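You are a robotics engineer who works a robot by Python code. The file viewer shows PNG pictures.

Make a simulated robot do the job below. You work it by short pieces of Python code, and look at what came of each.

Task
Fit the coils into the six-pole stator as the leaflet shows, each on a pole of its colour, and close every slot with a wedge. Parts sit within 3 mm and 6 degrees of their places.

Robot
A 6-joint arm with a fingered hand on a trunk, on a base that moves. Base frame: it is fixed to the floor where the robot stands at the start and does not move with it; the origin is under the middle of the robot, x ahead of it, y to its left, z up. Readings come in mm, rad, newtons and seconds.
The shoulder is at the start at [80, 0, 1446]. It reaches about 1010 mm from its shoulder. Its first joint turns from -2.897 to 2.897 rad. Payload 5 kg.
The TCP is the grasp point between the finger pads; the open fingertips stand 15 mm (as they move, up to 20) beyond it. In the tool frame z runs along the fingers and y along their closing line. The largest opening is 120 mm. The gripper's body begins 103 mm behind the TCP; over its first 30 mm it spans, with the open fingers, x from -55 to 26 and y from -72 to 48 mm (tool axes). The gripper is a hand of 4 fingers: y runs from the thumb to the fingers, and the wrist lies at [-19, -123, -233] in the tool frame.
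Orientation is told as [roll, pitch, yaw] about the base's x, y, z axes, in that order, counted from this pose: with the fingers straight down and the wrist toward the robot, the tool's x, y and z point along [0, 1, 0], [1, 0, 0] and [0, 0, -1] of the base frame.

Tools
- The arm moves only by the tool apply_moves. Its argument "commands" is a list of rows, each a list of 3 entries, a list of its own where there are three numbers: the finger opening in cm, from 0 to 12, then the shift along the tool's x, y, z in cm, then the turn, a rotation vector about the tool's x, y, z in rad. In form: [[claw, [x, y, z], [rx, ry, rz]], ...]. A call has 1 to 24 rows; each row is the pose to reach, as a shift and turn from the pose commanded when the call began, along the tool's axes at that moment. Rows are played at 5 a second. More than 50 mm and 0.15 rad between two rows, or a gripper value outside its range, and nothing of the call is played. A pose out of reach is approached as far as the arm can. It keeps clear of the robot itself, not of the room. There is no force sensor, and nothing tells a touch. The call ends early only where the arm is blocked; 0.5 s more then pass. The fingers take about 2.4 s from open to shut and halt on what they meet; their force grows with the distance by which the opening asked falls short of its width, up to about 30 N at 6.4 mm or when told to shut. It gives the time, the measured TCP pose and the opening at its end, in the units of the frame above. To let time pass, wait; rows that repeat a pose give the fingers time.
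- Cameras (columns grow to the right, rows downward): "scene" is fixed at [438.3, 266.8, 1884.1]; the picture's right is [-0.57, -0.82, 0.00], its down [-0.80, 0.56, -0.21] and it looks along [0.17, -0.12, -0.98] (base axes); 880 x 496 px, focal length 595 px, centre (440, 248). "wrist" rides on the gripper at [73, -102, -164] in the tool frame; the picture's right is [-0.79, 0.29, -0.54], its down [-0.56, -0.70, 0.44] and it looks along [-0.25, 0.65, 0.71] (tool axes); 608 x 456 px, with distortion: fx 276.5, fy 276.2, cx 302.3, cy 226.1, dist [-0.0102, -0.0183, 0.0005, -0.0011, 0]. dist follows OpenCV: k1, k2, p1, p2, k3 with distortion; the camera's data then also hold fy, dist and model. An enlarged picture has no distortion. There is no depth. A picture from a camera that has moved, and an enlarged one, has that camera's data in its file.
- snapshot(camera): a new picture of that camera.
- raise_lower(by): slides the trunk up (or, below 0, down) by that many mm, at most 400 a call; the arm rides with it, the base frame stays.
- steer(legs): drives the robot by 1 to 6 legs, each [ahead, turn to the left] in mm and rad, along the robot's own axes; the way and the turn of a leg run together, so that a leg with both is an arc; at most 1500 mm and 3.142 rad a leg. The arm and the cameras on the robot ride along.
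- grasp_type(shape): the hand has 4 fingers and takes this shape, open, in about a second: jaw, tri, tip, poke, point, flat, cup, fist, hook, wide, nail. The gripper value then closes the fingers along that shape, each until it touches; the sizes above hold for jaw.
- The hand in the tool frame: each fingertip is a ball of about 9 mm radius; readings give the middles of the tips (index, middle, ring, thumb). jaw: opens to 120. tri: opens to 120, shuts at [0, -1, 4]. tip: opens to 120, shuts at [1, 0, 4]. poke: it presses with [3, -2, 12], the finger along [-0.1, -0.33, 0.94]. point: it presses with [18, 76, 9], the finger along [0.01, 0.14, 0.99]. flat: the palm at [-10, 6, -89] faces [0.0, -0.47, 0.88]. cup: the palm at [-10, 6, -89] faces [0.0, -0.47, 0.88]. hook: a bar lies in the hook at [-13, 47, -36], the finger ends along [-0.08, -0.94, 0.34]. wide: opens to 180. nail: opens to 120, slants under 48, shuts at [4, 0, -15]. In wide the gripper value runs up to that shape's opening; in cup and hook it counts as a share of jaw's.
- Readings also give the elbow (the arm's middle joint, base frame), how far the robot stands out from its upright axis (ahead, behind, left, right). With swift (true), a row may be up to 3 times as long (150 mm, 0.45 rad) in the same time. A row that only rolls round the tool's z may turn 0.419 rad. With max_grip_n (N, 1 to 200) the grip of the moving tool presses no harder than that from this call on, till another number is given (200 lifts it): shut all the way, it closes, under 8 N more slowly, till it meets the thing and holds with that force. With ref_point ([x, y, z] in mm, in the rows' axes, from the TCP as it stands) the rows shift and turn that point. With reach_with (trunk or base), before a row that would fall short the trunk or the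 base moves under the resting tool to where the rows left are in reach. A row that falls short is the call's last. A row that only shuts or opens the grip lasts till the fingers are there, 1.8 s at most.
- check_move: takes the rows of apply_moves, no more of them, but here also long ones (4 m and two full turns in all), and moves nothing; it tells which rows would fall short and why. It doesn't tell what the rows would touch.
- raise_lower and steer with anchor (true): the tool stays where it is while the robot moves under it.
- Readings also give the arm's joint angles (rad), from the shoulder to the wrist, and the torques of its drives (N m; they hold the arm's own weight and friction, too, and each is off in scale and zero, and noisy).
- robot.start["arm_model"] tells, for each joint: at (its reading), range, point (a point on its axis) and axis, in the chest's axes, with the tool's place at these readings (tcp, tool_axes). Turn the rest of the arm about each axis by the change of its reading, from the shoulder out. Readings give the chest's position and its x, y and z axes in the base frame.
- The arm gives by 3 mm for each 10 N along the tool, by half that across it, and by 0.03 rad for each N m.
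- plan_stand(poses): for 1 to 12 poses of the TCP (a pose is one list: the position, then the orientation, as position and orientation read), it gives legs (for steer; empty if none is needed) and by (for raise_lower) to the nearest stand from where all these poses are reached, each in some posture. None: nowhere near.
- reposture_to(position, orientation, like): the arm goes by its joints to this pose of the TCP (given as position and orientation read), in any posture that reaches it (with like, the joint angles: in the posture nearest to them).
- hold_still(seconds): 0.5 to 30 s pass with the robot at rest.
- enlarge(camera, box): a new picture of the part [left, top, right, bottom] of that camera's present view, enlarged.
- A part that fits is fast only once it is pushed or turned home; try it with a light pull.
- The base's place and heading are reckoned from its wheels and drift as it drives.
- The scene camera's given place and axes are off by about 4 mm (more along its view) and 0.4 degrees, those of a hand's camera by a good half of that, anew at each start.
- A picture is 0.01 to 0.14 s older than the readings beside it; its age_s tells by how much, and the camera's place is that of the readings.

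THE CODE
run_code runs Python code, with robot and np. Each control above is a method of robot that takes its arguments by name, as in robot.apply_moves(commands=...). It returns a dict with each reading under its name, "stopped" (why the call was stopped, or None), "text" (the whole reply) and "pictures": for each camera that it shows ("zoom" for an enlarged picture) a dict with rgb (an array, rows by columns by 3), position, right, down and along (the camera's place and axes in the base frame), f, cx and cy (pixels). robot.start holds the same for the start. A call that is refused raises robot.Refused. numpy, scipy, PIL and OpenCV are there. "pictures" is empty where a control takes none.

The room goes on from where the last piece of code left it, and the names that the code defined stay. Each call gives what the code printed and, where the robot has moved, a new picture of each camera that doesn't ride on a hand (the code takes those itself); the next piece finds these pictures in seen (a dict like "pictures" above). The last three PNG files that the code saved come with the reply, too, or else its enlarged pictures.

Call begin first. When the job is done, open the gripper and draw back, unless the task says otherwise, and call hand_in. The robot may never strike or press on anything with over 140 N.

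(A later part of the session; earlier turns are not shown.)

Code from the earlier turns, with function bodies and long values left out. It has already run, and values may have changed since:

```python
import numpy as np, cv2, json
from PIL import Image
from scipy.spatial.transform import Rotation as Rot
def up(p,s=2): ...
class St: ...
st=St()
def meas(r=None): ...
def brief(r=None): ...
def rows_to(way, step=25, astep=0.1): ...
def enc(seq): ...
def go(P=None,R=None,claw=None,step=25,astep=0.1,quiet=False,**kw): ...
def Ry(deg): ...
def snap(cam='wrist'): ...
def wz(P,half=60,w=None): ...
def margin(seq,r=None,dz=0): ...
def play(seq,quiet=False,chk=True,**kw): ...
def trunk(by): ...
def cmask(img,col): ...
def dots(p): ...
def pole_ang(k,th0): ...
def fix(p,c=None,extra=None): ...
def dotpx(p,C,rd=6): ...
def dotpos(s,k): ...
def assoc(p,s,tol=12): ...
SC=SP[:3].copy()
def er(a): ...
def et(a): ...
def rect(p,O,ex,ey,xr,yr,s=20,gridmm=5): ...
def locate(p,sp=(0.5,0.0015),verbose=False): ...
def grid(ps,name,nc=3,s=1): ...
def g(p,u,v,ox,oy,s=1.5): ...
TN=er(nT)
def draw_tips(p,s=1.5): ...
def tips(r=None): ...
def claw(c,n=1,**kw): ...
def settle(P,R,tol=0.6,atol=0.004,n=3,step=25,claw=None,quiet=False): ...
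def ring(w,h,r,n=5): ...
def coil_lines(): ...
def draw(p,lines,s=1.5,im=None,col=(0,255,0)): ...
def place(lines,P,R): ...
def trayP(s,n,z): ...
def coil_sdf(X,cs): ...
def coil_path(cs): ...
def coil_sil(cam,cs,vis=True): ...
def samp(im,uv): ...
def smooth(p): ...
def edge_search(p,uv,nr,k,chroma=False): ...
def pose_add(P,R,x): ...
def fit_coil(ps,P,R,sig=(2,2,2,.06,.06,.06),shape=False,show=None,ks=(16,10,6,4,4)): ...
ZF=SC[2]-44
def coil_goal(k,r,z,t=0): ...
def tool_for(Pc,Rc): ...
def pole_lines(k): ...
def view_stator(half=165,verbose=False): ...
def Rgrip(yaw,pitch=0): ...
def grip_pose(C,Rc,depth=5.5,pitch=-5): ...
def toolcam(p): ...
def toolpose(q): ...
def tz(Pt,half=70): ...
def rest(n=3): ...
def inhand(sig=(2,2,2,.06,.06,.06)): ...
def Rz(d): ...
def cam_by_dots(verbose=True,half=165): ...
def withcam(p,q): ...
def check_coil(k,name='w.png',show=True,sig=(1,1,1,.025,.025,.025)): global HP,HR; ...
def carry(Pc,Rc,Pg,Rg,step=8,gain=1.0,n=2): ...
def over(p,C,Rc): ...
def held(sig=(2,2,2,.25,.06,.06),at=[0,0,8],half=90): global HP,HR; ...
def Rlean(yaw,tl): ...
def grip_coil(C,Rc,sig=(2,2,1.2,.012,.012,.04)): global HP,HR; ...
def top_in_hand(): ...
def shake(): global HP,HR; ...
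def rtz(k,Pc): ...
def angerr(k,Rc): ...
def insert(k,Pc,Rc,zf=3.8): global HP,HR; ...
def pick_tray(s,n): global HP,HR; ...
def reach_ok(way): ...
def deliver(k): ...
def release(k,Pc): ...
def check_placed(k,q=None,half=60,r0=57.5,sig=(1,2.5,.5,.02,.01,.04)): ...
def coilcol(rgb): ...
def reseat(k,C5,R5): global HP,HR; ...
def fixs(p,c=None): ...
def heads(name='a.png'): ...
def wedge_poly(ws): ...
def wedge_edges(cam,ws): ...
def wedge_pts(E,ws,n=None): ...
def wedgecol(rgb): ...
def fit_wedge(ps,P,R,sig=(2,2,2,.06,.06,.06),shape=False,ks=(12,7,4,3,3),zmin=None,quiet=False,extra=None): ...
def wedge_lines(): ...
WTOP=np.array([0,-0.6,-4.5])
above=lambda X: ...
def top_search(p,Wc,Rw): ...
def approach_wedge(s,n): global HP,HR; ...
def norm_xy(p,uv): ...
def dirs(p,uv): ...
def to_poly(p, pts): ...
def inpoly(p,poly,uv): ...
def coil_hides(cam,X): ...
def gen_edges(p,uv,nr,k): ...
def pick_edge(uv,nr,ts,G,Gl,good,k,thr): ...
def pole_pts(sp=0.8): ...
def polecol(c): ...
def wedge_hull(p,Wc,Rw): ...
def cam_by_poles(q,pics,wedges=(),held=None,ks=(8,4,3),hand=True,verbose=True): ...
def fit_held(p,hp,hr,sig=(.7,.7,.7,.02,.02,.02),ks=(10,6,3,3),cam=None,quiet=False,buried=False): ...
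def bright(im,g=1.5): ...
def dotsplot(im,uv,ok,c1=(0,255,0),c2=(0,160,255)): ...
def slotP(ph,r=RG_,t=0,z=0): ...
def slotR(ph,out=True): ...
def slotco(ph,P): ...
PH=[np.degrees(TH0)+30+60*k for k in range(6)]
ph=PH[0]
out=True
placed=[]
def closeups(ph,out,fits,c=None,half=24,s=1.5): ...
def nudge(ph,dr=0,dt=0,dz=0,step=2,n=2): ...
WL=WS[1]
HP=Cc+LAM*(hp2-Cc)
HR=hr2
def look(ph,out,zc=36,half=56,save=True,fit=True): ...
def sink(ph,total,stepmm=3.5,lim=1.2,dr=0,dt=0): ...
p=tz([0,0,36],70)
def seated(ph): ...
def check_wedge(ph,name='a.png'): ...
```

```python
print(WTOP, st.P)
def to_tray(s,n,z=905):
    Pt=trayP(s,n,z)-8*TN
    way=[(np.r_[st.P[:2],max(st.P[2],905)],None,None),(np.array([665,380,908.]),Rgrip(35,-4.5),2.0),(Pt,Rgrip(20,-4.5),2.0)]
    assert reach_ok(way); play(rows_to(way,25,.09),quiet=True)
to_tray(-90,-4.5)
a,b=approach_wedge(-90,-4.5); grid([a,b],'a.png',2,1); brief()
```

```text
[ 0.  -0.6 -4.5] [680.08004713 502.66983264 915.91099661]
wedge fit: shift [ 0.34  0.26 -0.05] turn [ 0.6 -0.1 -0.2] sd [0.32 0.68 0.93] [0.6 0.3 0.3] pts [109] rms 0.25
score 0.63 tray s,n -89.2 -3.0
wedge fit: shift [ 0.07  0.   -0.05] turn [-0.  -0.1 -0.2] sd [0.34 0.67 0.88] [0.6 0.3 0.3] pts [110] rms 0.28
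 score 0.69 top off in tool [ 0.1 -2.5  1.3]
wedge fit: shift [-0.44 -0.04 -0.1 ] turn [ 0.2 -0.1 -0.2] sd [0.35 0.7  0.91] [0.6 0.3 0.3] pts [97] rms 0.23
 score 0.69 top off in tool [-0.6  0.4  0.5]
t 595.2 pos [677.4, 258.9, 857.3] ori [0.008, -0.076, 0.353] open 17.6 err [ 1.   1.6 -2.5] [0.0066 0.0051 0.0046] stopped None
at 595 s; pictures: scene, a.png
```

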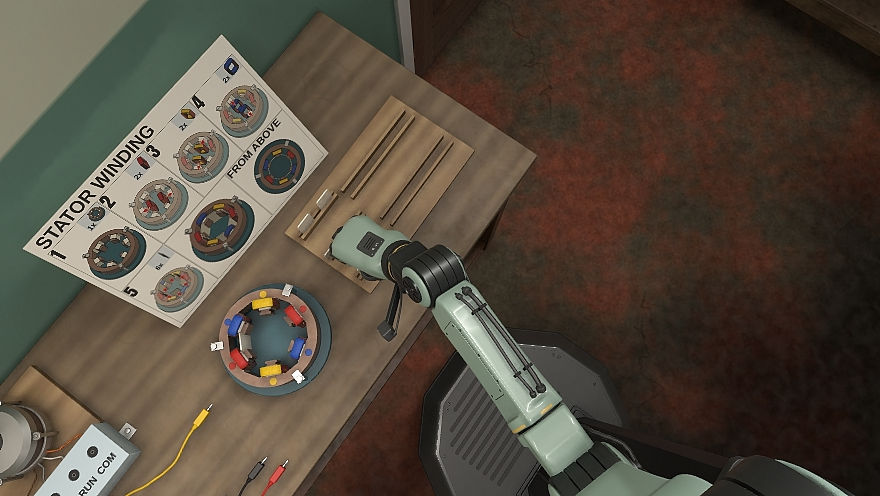

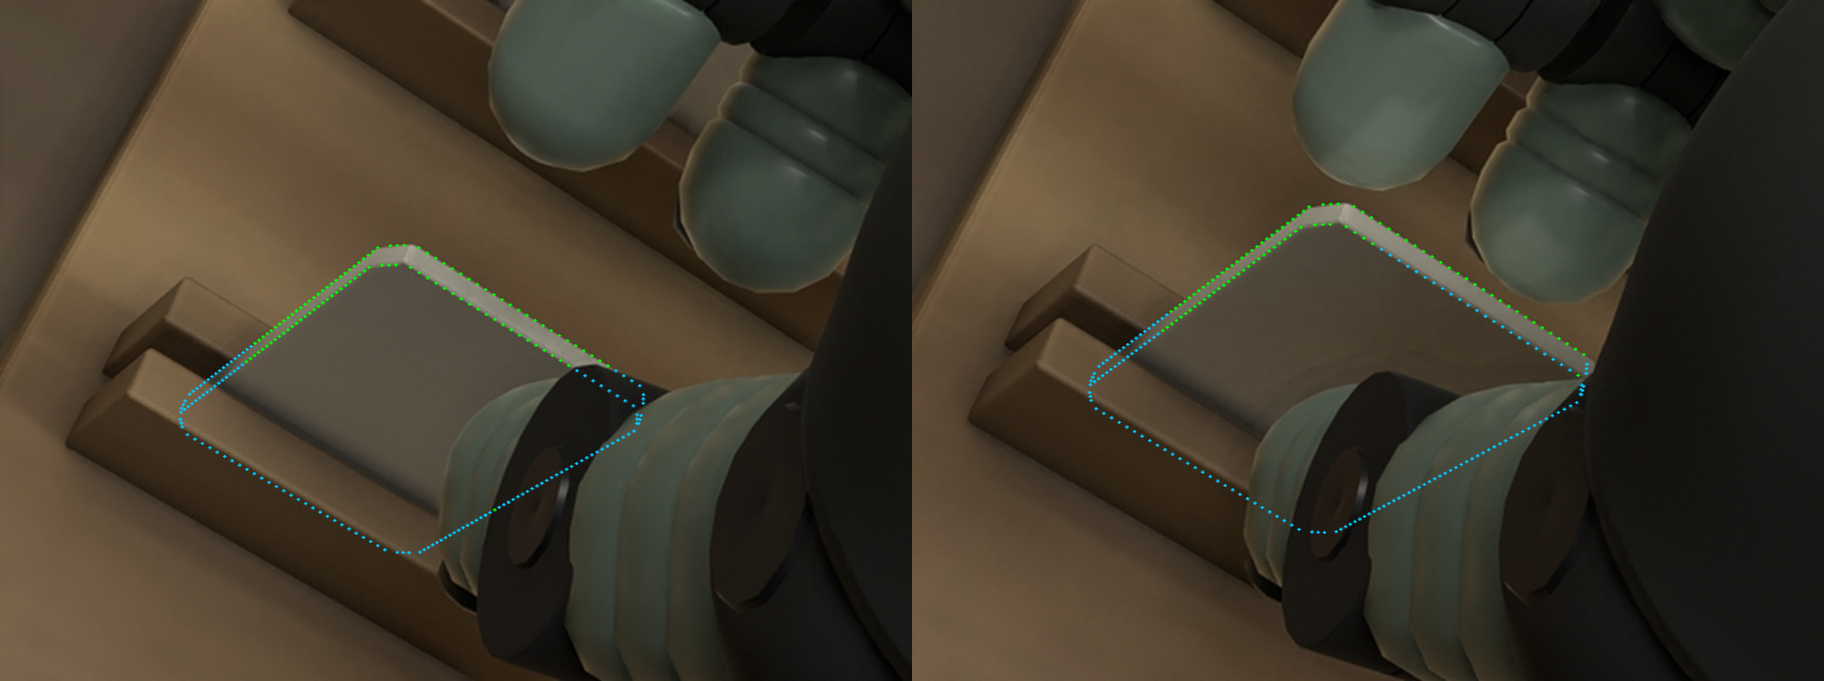

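```python
def grab_wedge():
    global HP,HR
    claw(0.0,8,max_grip_n=6); claw(0.0,3)
    go(st.P+[0,0,24],step=3,quiet=True); rest(2)
    p=tz([0,0,16],56); hp,hr,i1=fit_held(p,HP,HR,sig=(1.5,1.5,1.5,.06,.06,.06),ks=(20,12,6,3,3))
    go(np.r_[st.P[:2],918],step=8,quiet=True); rest(2)
    p=tz([0,0,16],56); hp,hr,i2=fit_held(p,hp,hr,sig=(1.5,1.5,1.5,.06,.06,.06),ks=(12,6,3,3))
    HP,HR=hp,hr; print('HP',HP.round(2),'foot',(HP-WL*HR[:,2]).round(2),'top',(HP+WL*HR[:,2]).round(2),'rot',np.degrees(Rot.from_matrix(np.diag([-1,1,-1])@HR).as_rotvec()).round(1))
    grid([i1,i2],'a.png',2,1)
grab_wedge()
```

```text
open 0.0 gap -0.9 [[12.2, 6.4, 6.3], [-10.8, 7.9, 3.4], [0.4, -10.0, 4.3]] t 597.8
open 0.0 gap -0.9 [[12.2, 6.4, 6.3], [-10.8, 7.9, 3.4], [0.4, -10.0, 4.3]] t 598.5
held: shift [-0.92 -0.23  0.5 ] turn [-3.9  2.3  4.8] sd [0.28 0.59 0.97] [0.2 0.2 0.2] pts 154 rms 0.57
held: shift [-0.52 -0.17  0.53] turn [0.1 0.8 0.6] sd [0.33 0.57 0.82] [0.2 0.1 0.2] pts 157 rms 0.52
HP [ 0.45 -2.17 21.66] foot [ 1.45 -5.65 48.17] top [-0.55  1.32 -4.85] rot [-7.4  2.4  4.6]
at 603 s; pictures: scene, a.png
```

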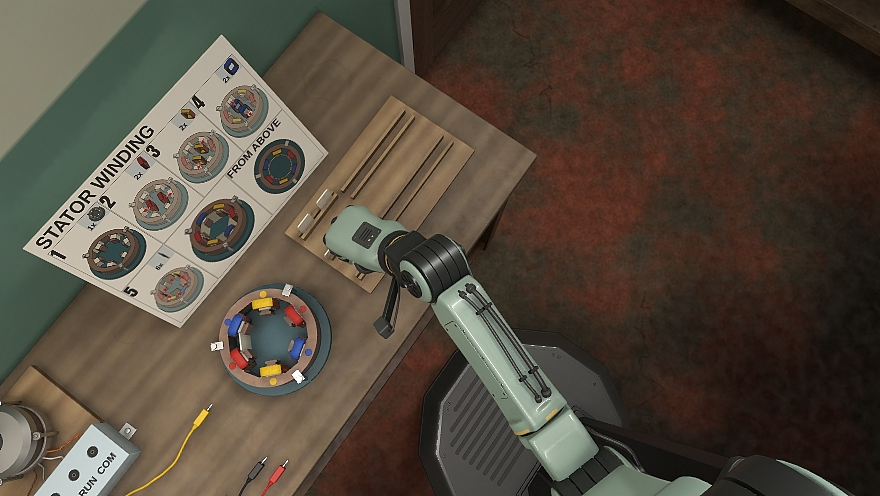

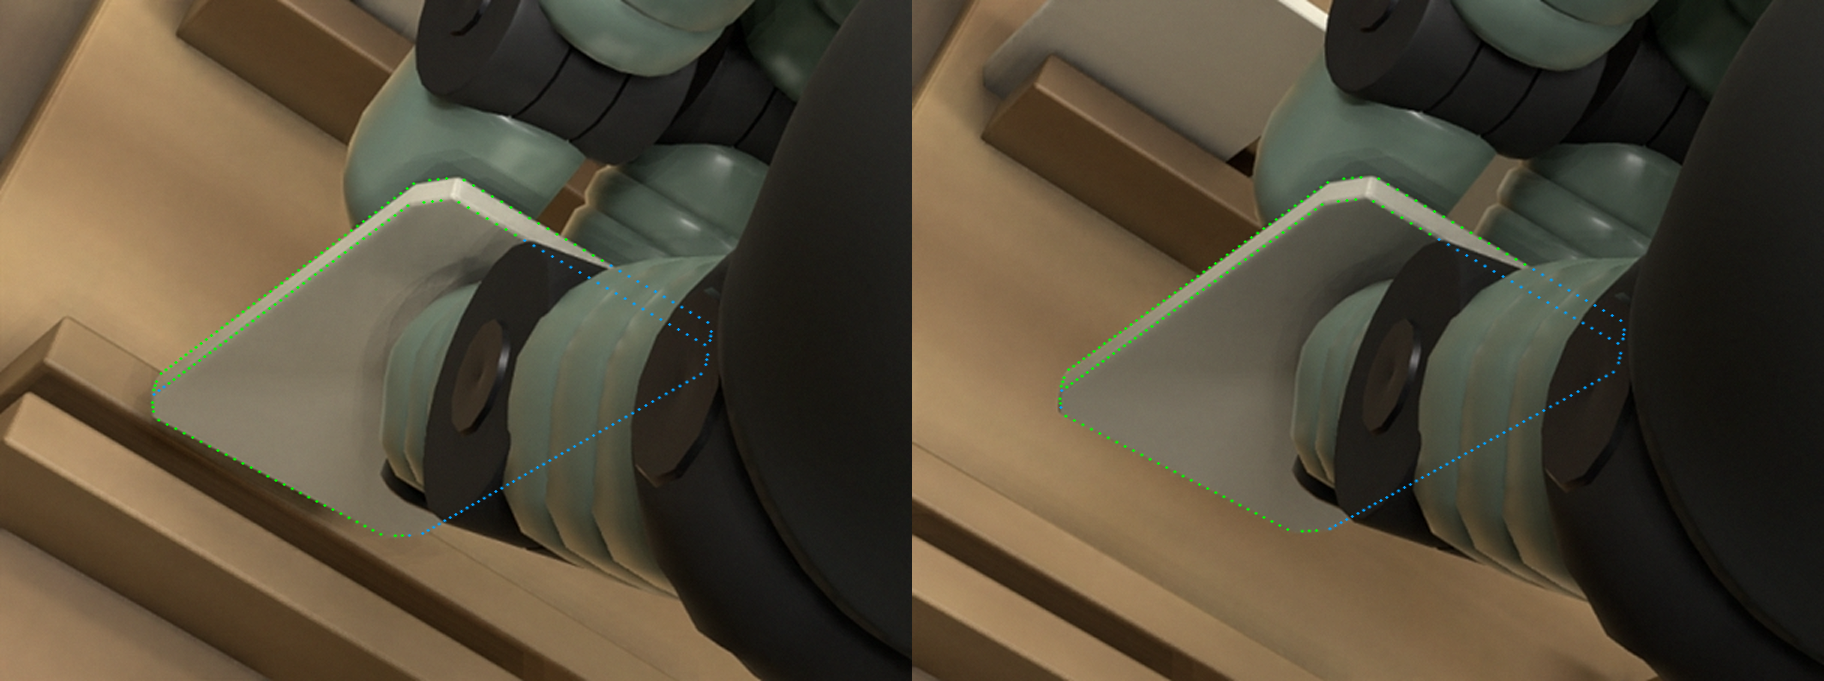

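```python
def to_slot(ph,out):
    P,R=tool_for(slotP(ph,z=878+WL),slotR(ph,out))
    yaw=((ph-(0 if out else 180))+140)%360-140
    ym=35+(yaw-35)*.2
    way=[(np.array([668,330,924.]),Rgrip(28,-4.5),None),(np.array([668,385,928.]),Rgrip(ym,-4.5),None),(np.r_[P[:2],928],R,None)]
    assert reach_ok(way+[(P,R,None)])
    play(rows_to(way,18,.07),quiet=True); go(P,R,step=6,quiet=True); rest(2)
def align(ph,out,zs=(866,860,857.2),r=44.05):
    Wc,Rw=look(ph,out,save=False)
    for z in zs:
        carry(Wc,Rw,slotP(ph,r=r,z=z+WL),slotR(ph,out),step=3,n=2)
        Wc,Rw=look(ph,out,save=(z==zs[-1]))
    return Wc,Rw
ph=PH[1]; out=True
to_slot(ph,out); Wc,Rw=align(ph,out)
```

```text
vis-cmd [ 0.41 -0.49  0.1 ] | foot [ 43.65  -0.01 878.11] rot [0.45 0.06 0.24] pts [61, 212] tq [-0.63, 18.12, -0.19, 8.43, 1.58, -0.26, 0.28]
   in hand: foot moved [0.1  0.59 0.27] top [-0.16  0.39  0.27] turn [ 0.2 -0.3 -2. ] -> foot [ 44.24  -0.11 878.38]
vis-cmd [1.44 0.   0.2 ] | foot [ 43.83  -1.23 866.09] rot [-0.05 -0.13  0.2 ] pts [77, 204] tq [-0.55, 17.96, -0.23, 8.32, 1.57, -0.29, 0.29]
   in hand: foot moved [0.24 0.6  0.26] top [-0.14  0.42  0.26] turn [ 0.2 -0.4 -1.9] -> foot [ 44.42  -1.47 866.35]
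vis-cmd [ 1.01  0.32 -0.57] | foot [ 44.52   0.05 859.24] rot [-0.05 -0.13 -0.27] pts [73, 185] tq [-0.55, 17.93, -0.09, 8.22, 1.58, -0.3, 0.3]
   in hand: foot moved [-0.46  0.33  0.27] top [-0.23  0.45  0.27] turn [-0.1  0.2 -1.3] -> foot [ 44.85   0.5  859.51]
vis-cmd [0.68 0.7  0.41] | foot [ 44.54  -0.05 858.18] rot [-0.01 -0.13 -0.28] pts [68, 187] tq [-0.58, 18.34, -0.27, 8.31, 1.58, -0.28, 0.29]
   in hand: foot moved [-0.51  0.34  0.27] top [-0.23  0.43  0.27] turn [-0.1  0.3 -1.2] -> foot [ 44.88   0.46 858.45]
at 615 s; pictures: scene, a.png
```

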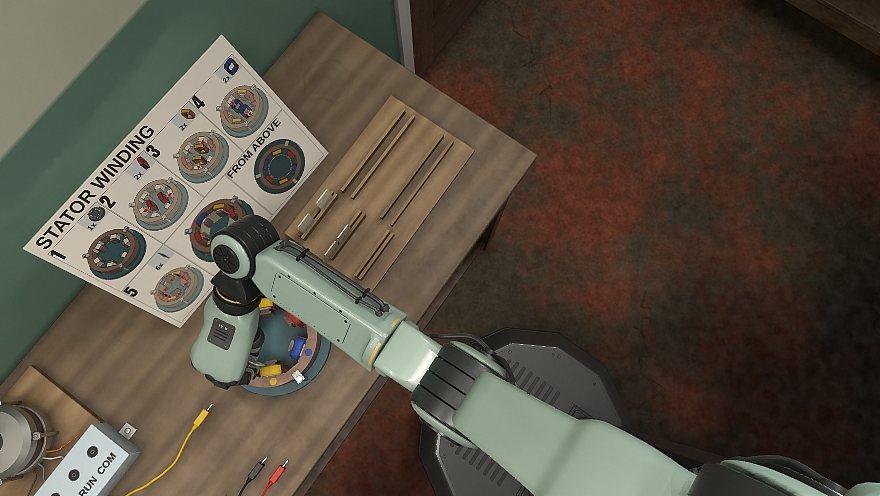

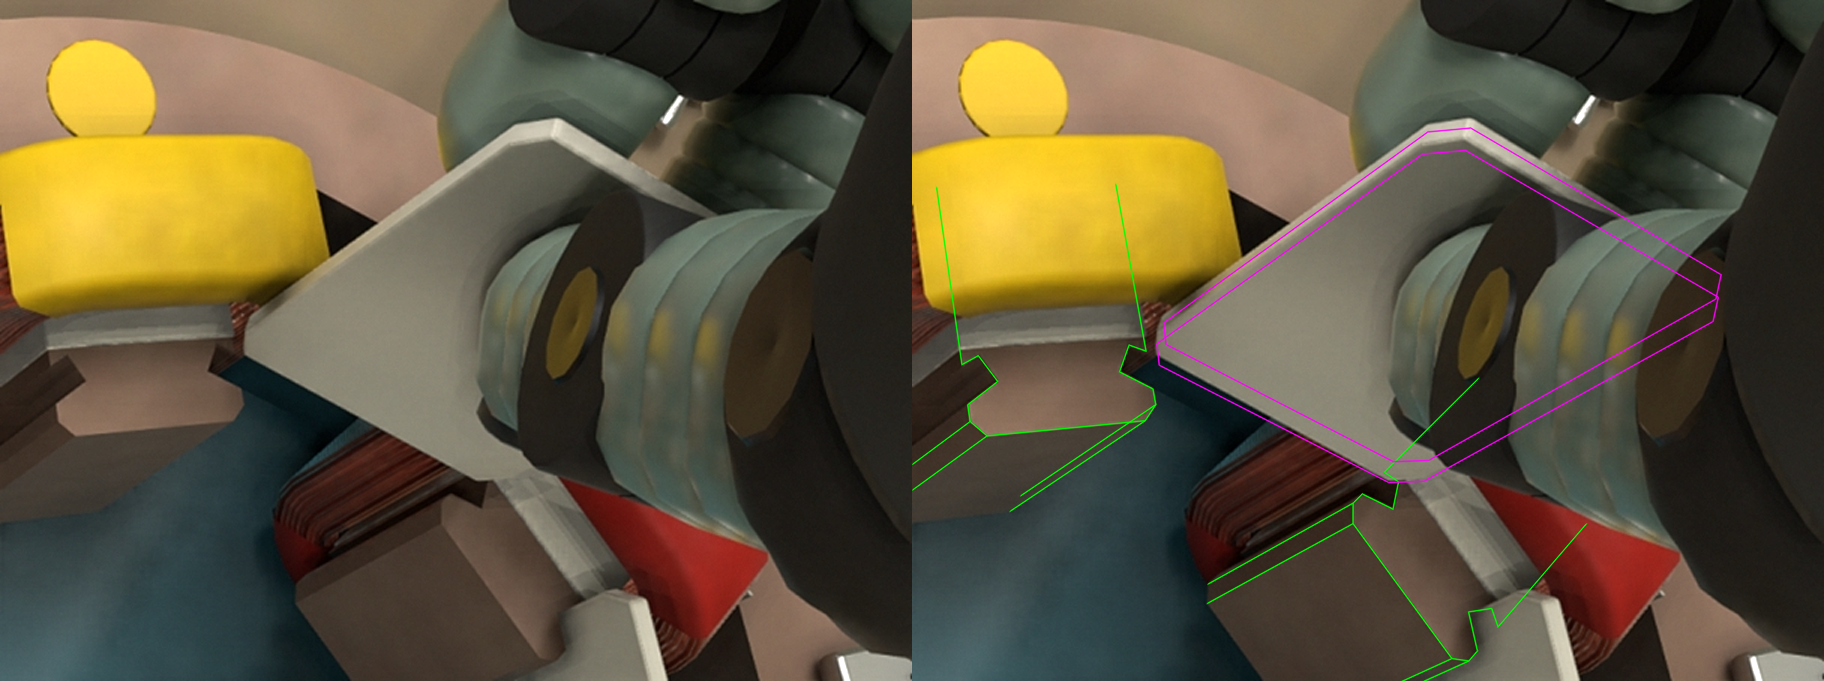

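```python
HP,HR=st.hfit
Pm,Rm=toolpose(st.c); Wc=Pm+Rm@HP; Rw=Rm@HR
carry(Wc,Rw,slotP(ph,r=44.0,z=856.8+WL),slotR(ph,out),step=3,n=2)
Wc,Rw=look(ph,out)
```

```text
vis-cmd [ 0.84  0.7  -0.52] | foot [ 43.79   0.05 855.86] rot [-0.1   0.22  0.18] pts [60, 180] tq [-0.57, 18.82, -0.26, 8.29, 1.6, -0.36, 0.3]
   in hand: foot moved [ 0.09 -0.04  0.05] top [-0.12 -0.03  0.05] turn [-0.  -0.2 -0.1] -> foot [ 43.75  -0.04 855.91]
at 616 s; pictures: scene, a.png
```

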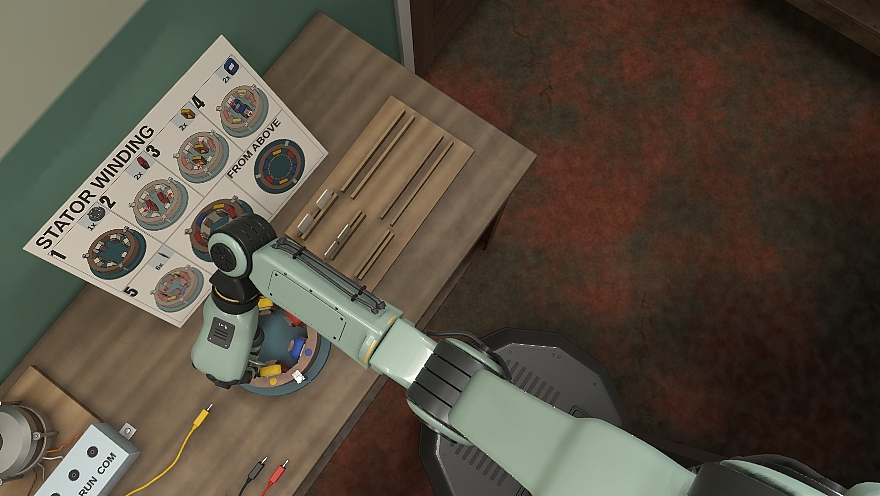

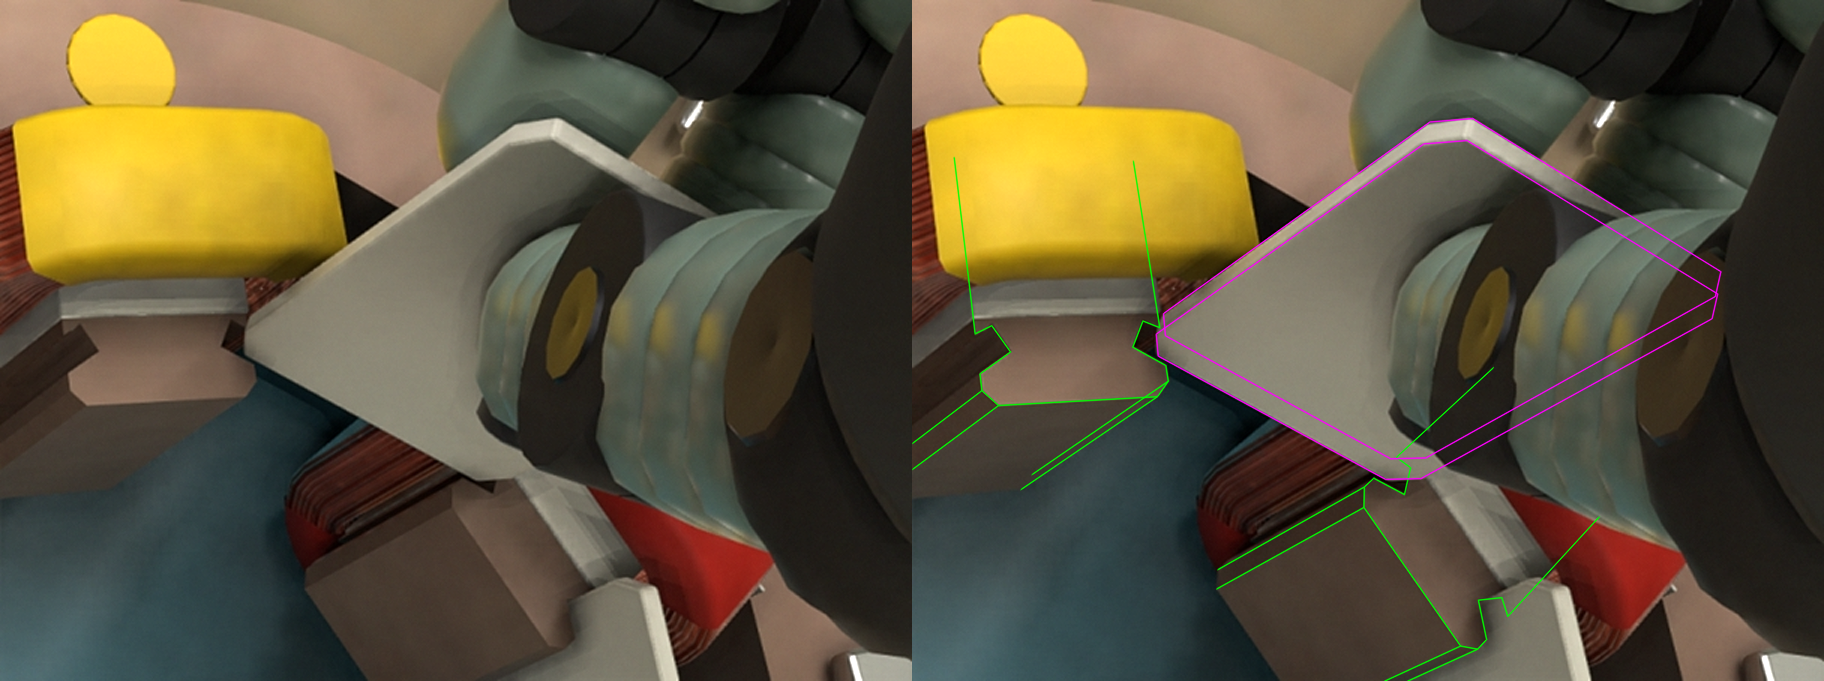

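```python
nudge(ph,.25,0,-3.0,step=1.2)
Wc,Rw=look(ph,out)
```

```text
vis-cmd [ 0.84  0.5  -0.19] | foot [ 43.88   0.18 853.19] rot [-0.11  0.23  0.18] pts [55, 169] tq [-0.38, 18.36, -0.32, 8.14, 1.57, -0.34, 0.28]
   in hand: foot moved [ 0.13  0.03 -0.06] top [-0.05  0.06 -0.06] turn [-0.  -0.2 -0.1] -> foot [ 43.91   0.05 853.13]
at 618 s; pictures: scene, a.png
```

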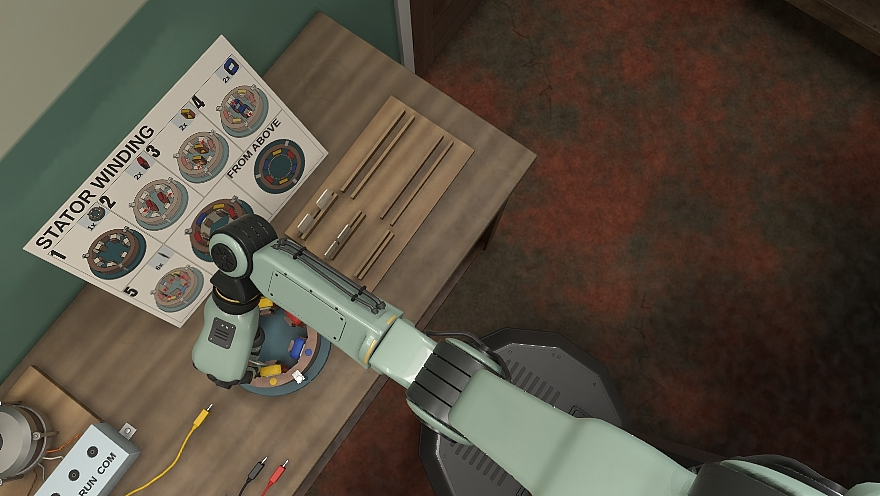

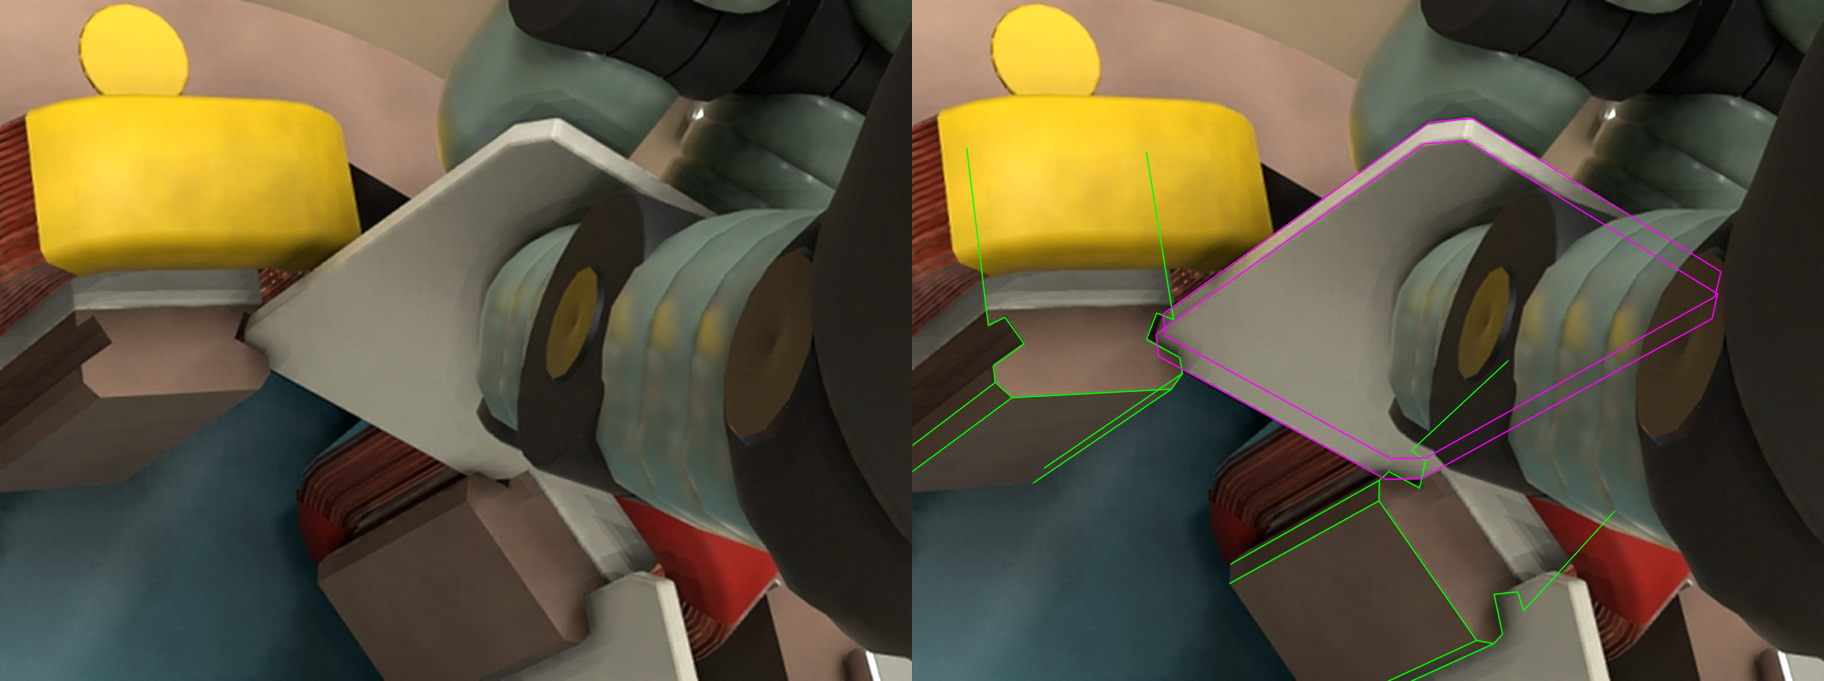

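```python
def finish(ph,total=14):
    ok=sink(ph,total)
    if not ok: return False
    claw(0.0,2,max_grip_n=2); claw(0.6,4); claw(1.2,3)
    go(st.P+[0,0,30],step=8,quiet=True); rest(2)
    placed.append(seated(ph)); check_wedge(ph); return True
finish(ph)
```

```text
down 3.5 dq [-0.09  0.2   0.2   0.14  0.   -0.08  0.01]
 down 7.0 dq [-0.38 -0.1   0.02  0.29 -0.03 -0.05  0.02]
 down 10.5 dq [-0.18 -0.09  0.06  0.06 -0.01 -0.03  0.03]
 down 14.0 dq [-0.22  0.1   0.07  0.22 -0.02  0.   -0.01]
open 0.0 gap 0.1 [[12.4, 6.7, 5.3], [-10.4, 9.3, 5.4], [0.2, -10.1, 4.0]] t 622.5
open 4.2 gap 8.0 [[10.8, 12.1, 5.0], [-10.7, 12.2, 4.7], [0.5, -13.9, 3.8]] t 624.2
open 8.6 gap 12.2 [[11.7, 13.9, 4.1], [-10.6, 15.4, 5.0], [-1.2, -15.6, 4.0]] t 625.4
at 627 s; pictures: scene, a.png
```

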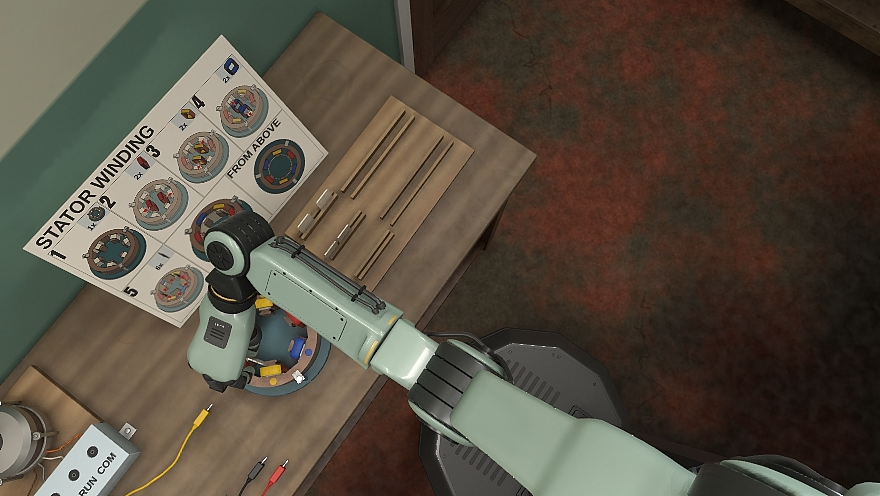

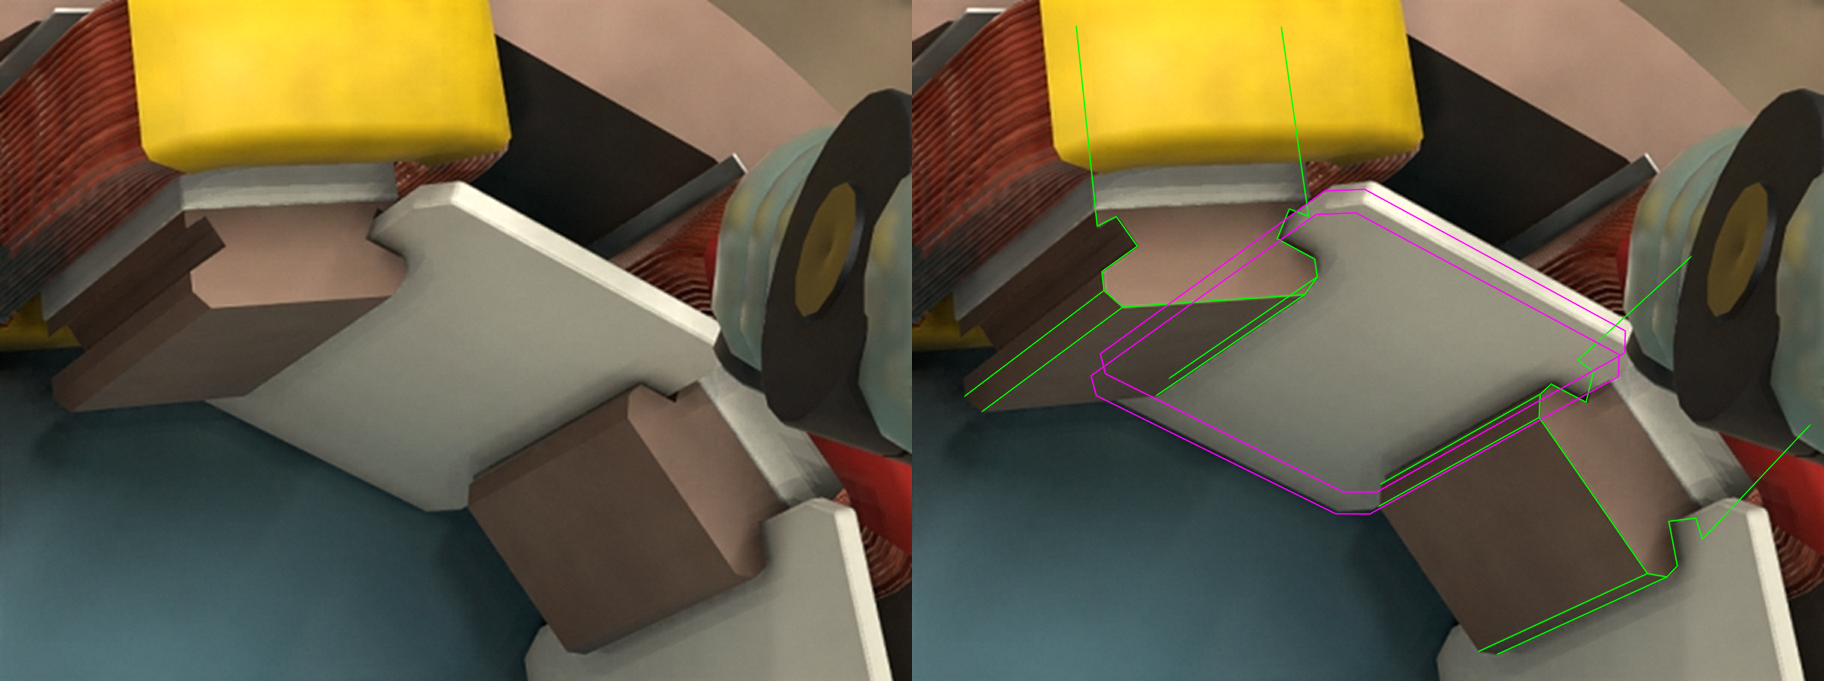

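```python
to_tray(-101.7,59)
a,b=approach_wedge(-101.7,59); grid([a,b],'a.png',2,1); brief()
```

```text
wedge fit: shift [ 0.63  2.4  -0.43] turn [ 4.1  0.  -0.2] sd [0.28 0.58 0.83] [0.6 0.3 0.3] pts [95] rms 0.34
score 0.60 tray s,n -102.6 59.8
wedge fit: shift [ 0.52  0.6  -0.41] turn [ 0.2 -0.  -0.1] sd [0.34 0.61 0.9 ] [0.6 0.3 0.3] pts [112] rms 0.34
 score 0.63 top off in tool [ 0.1 -2.3  1. ]
wedge fit: shift [ 0.1   0.14 -0.5 ] turn [ 0.  -0.   0.1] sd [0.32 0.57 0.72] [0.5 0.3 0.2] pts [109] rms 0.24
 score 0.69 top off in tool [-0.8  0.8  1.2]
wedge fit: shift [ 0.2   0.4  -0.28] turn [ 0.1 -0.1  0.1] sd [0.31 0.56 0.67] [0.5 0.3 0.2] pts [111] rms 0.28
 score 0.67 top off in tool [-0.5  0.4 -0.4]
t 638.6 pos [730.0, 292.2, 855.8] ori [0.01, -0.077, 0.351] open 15.9 err [-0.6  1.8 -2.8] [0.0088 0.0049 0.0027] stopped None
at 639 s; pictures: scene, a.png
```

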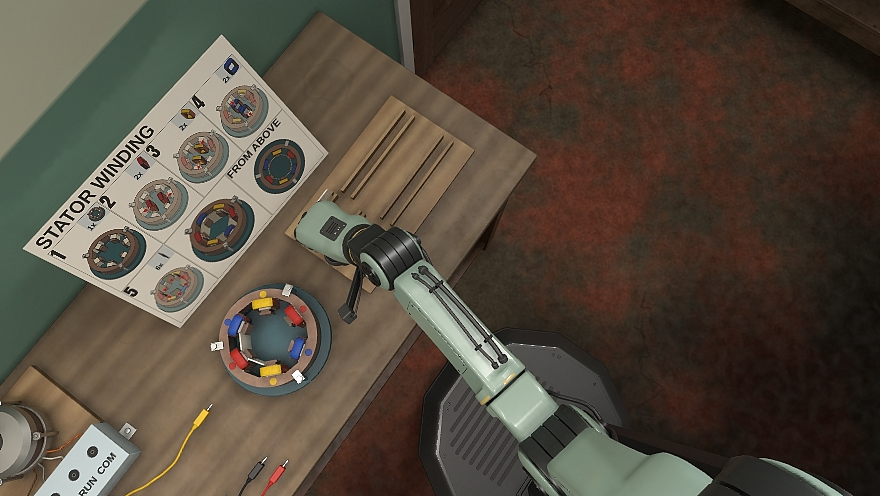

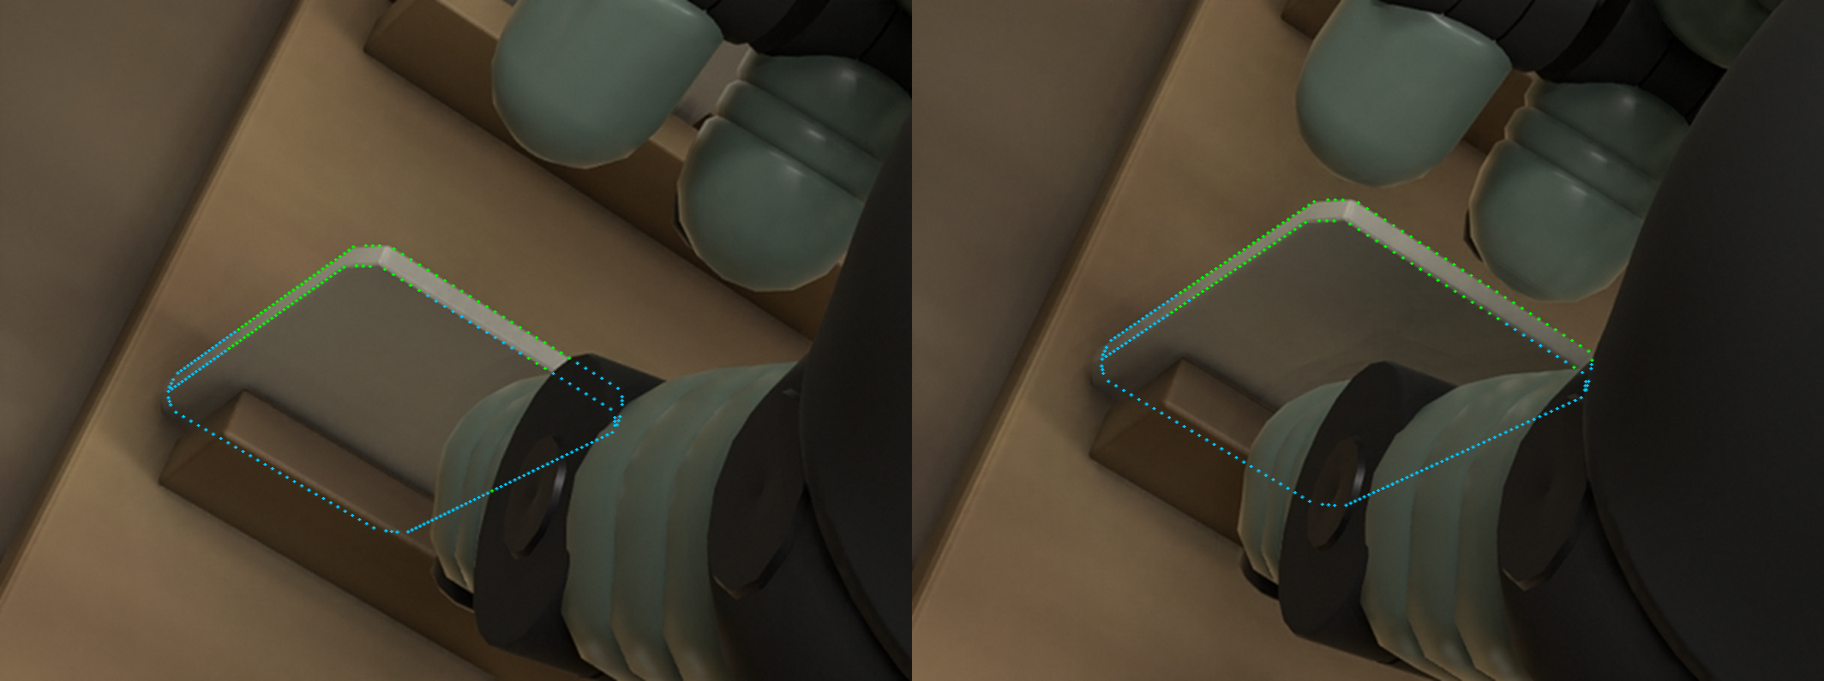

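```python
grab_wedge()
```

```text
open 0.0 gap -0.2 [[10.3, 7.7, 5.1], [-10.7, 9.5, 4.2], [-0.5, -9.2, 3.4]] t 641.0
open 0.0 gap -0.2 [[10.3, 7.7, 5.1], [-10.7, 9.5, 4.2], [-0.5, -9.2, 3.4]] t 641.7
held: shift [-0.04  0.19 -0.03] turn [-5.9  0.5  2.8] sd [0.31 0.59 1.08] [0.2 0.1 0.2] pts 158 rms 0.44
held: shift [ 0.13  0.27 -0.36] turn [-0.   0.   0.1] sd [0.35 0.69 1.01] [0.2 0.2 0.2] pts 158 rms 0.45
HP [-0.89  0.15 22.32] foot [-1.   -2.73 48.92] top [-0.79  3.04 -4.28] rot [-6.2 -0.1  2.4]
at 646 s; pictures: scene, a.png
```

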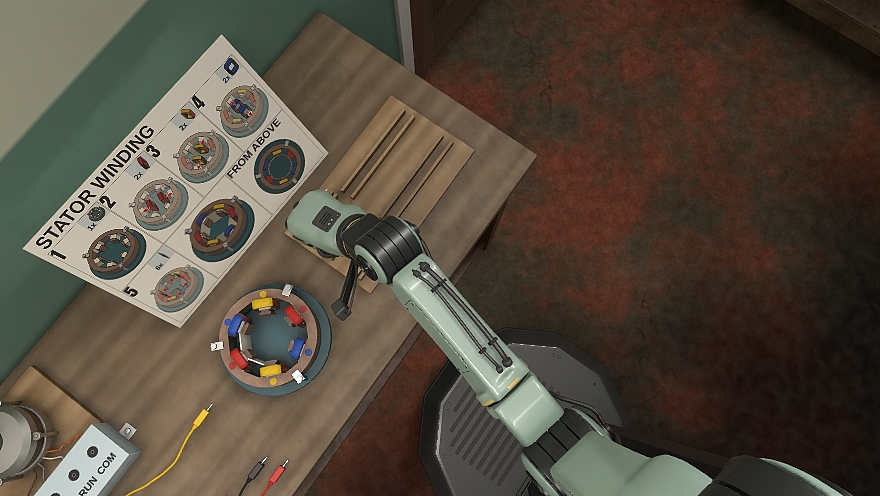

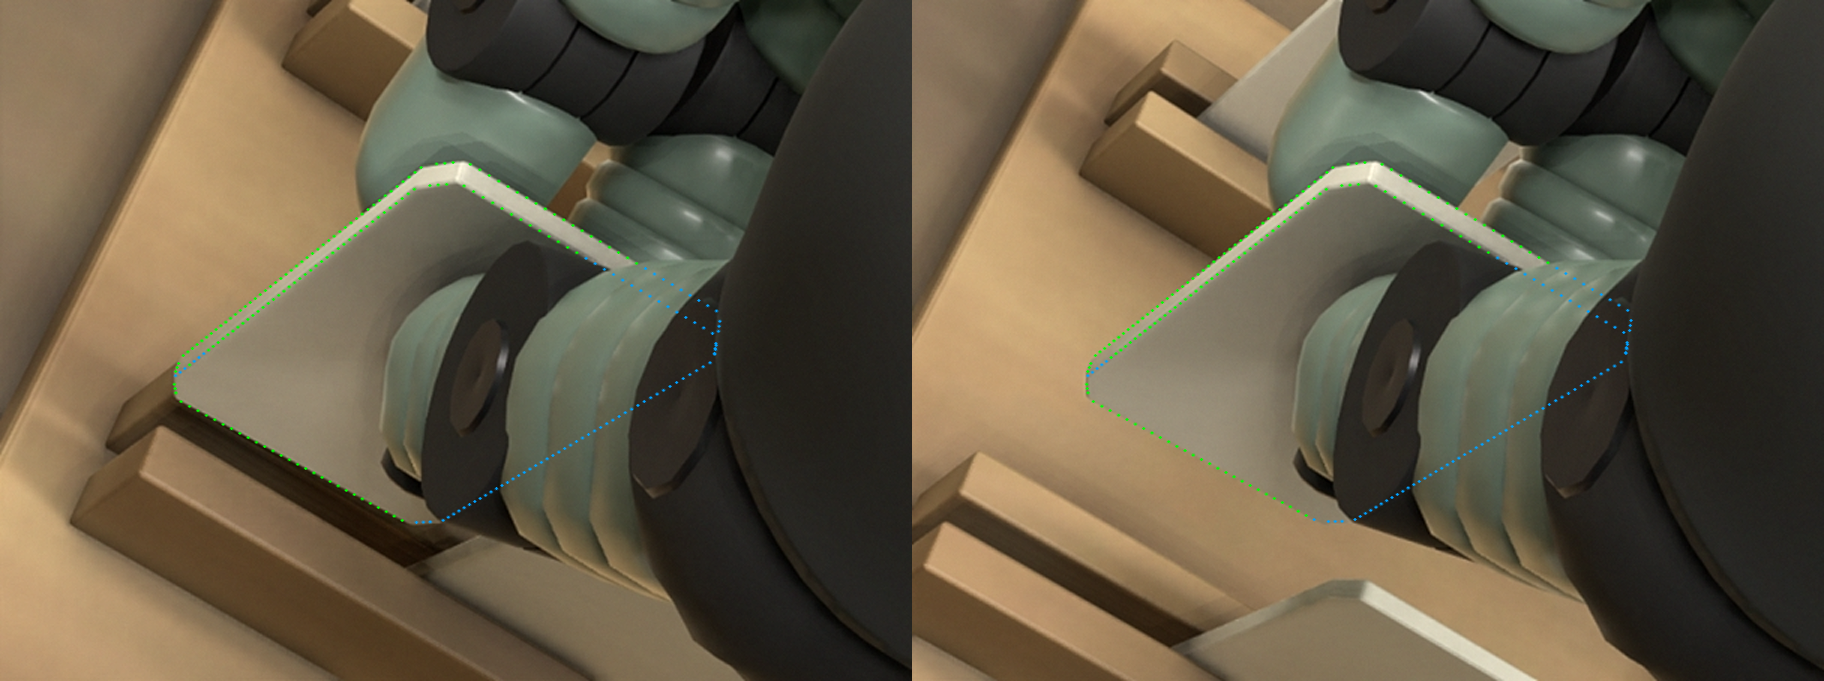

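```python
TL=[np.array(st.r['fingertips'])]
_look0=look
def tipoff(hp=None,hr=None):
    hp=HP if hp is None else hp; hr=HR if hr is None else hr
    f=np.mean(TL,0); n=hr[:,1]; a=(hp-f[3])@n; b=(f[:2]-hp)@n
    return (a-b.mean())/2,a,b
def look(ph,out,**kw):
    f=np.array(st.r['fingertips'])
    if not TL or np.abs(f-TL[-1]).max()>0: TL.append(f)
    return _look0(ph,out,**kw)
ph=PH[2]; out=False
to_slot(ph,out); Wc,Rw=align(ph,out,zs=(870,864,860))
print(tipoff(),tipoff(*st.hfit),len(TL)); print(np.array(TL)[:,[0,1,3],1])
Image.fromarray(draw(st.m,sum([pole_lines(k) for k in range(6)],[]),1.5,bright(up(st.m,1.5)))).save('b.png')
```

```text
vis-cmd [ 1.4  -0.5  -0.95] | foot [ 42.84   0.38 877.03] rot [-0.35  0.26  0.31] pts [45, 76] tq [-0.46, 9.71, -0.12, 9.75, -0.89, 1.08, 0.28]
   in hand: foot moved [-0.15  0.03 -0.13] top [ 0.03  0.06 -0.13] turn [-0.   0.2  0.1] -> foot [ 42.82   0.24 876.9 ]
vis-cmd [ 1.18  0.34 -1.37] | foot [ 43.98  -1.   869.58] rot [ 0.26  0.16 -0.01] pts [10, 42] tq [-0.46, 9.77, -0.14, 9.76, -0.9, 0.97, 0.28]
   in hand: foot moved [-0.1  -0.01 -0.08] top [-0.02  0.02 -0.08] turn [-0.   0.1  0.1] -> foot [ 43.99  -1.1  869.5 ]
vis-cmd [ 1.24 -0.29 -1.05] | foot [ 44.09   0.82 864.33] rot [-0.07 -0.23 -0.04] pts [4, 37] tq [-0.58, 9.52, -0.22, 9.82, -0.89, 0.98, 0.28]
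   in hand: foot moved [-0.09  0.02 -0.11] top [-0.01  0.05 -0.11] turn [-0.   0.1  0.1] -> foot [ 44.07   0.73 864.21]
vis-cmd [ 1.35 -0.8  -0.89] | foot [ 43.77   0.4  860.18] rot [ 0.26  0.14 -0.04] pts [0, 34] tq [-0.51, 8.99, -0.09, 9.87, -0.92, 0.98, 0.26]
   in hand: foot moved [-0.07 -0.02 -0.06] top [-0.01 -0.01 -0.06] turn [-0.   0.1 -0.1] -> foot [ 43.79   0.33 860.12]
(np.float64(2.400394870961648), np.float64(11.31418623332281), array([6.11211593, 6.91467705])) (np.float64(2.3879886060161186), np.float64(11.302090713798451), array([6.10649847, 6.94572854])) 1
[[ 7.7  9.5 -9.2]]
at 655 s; pictures: scene, a.png, b.png
```

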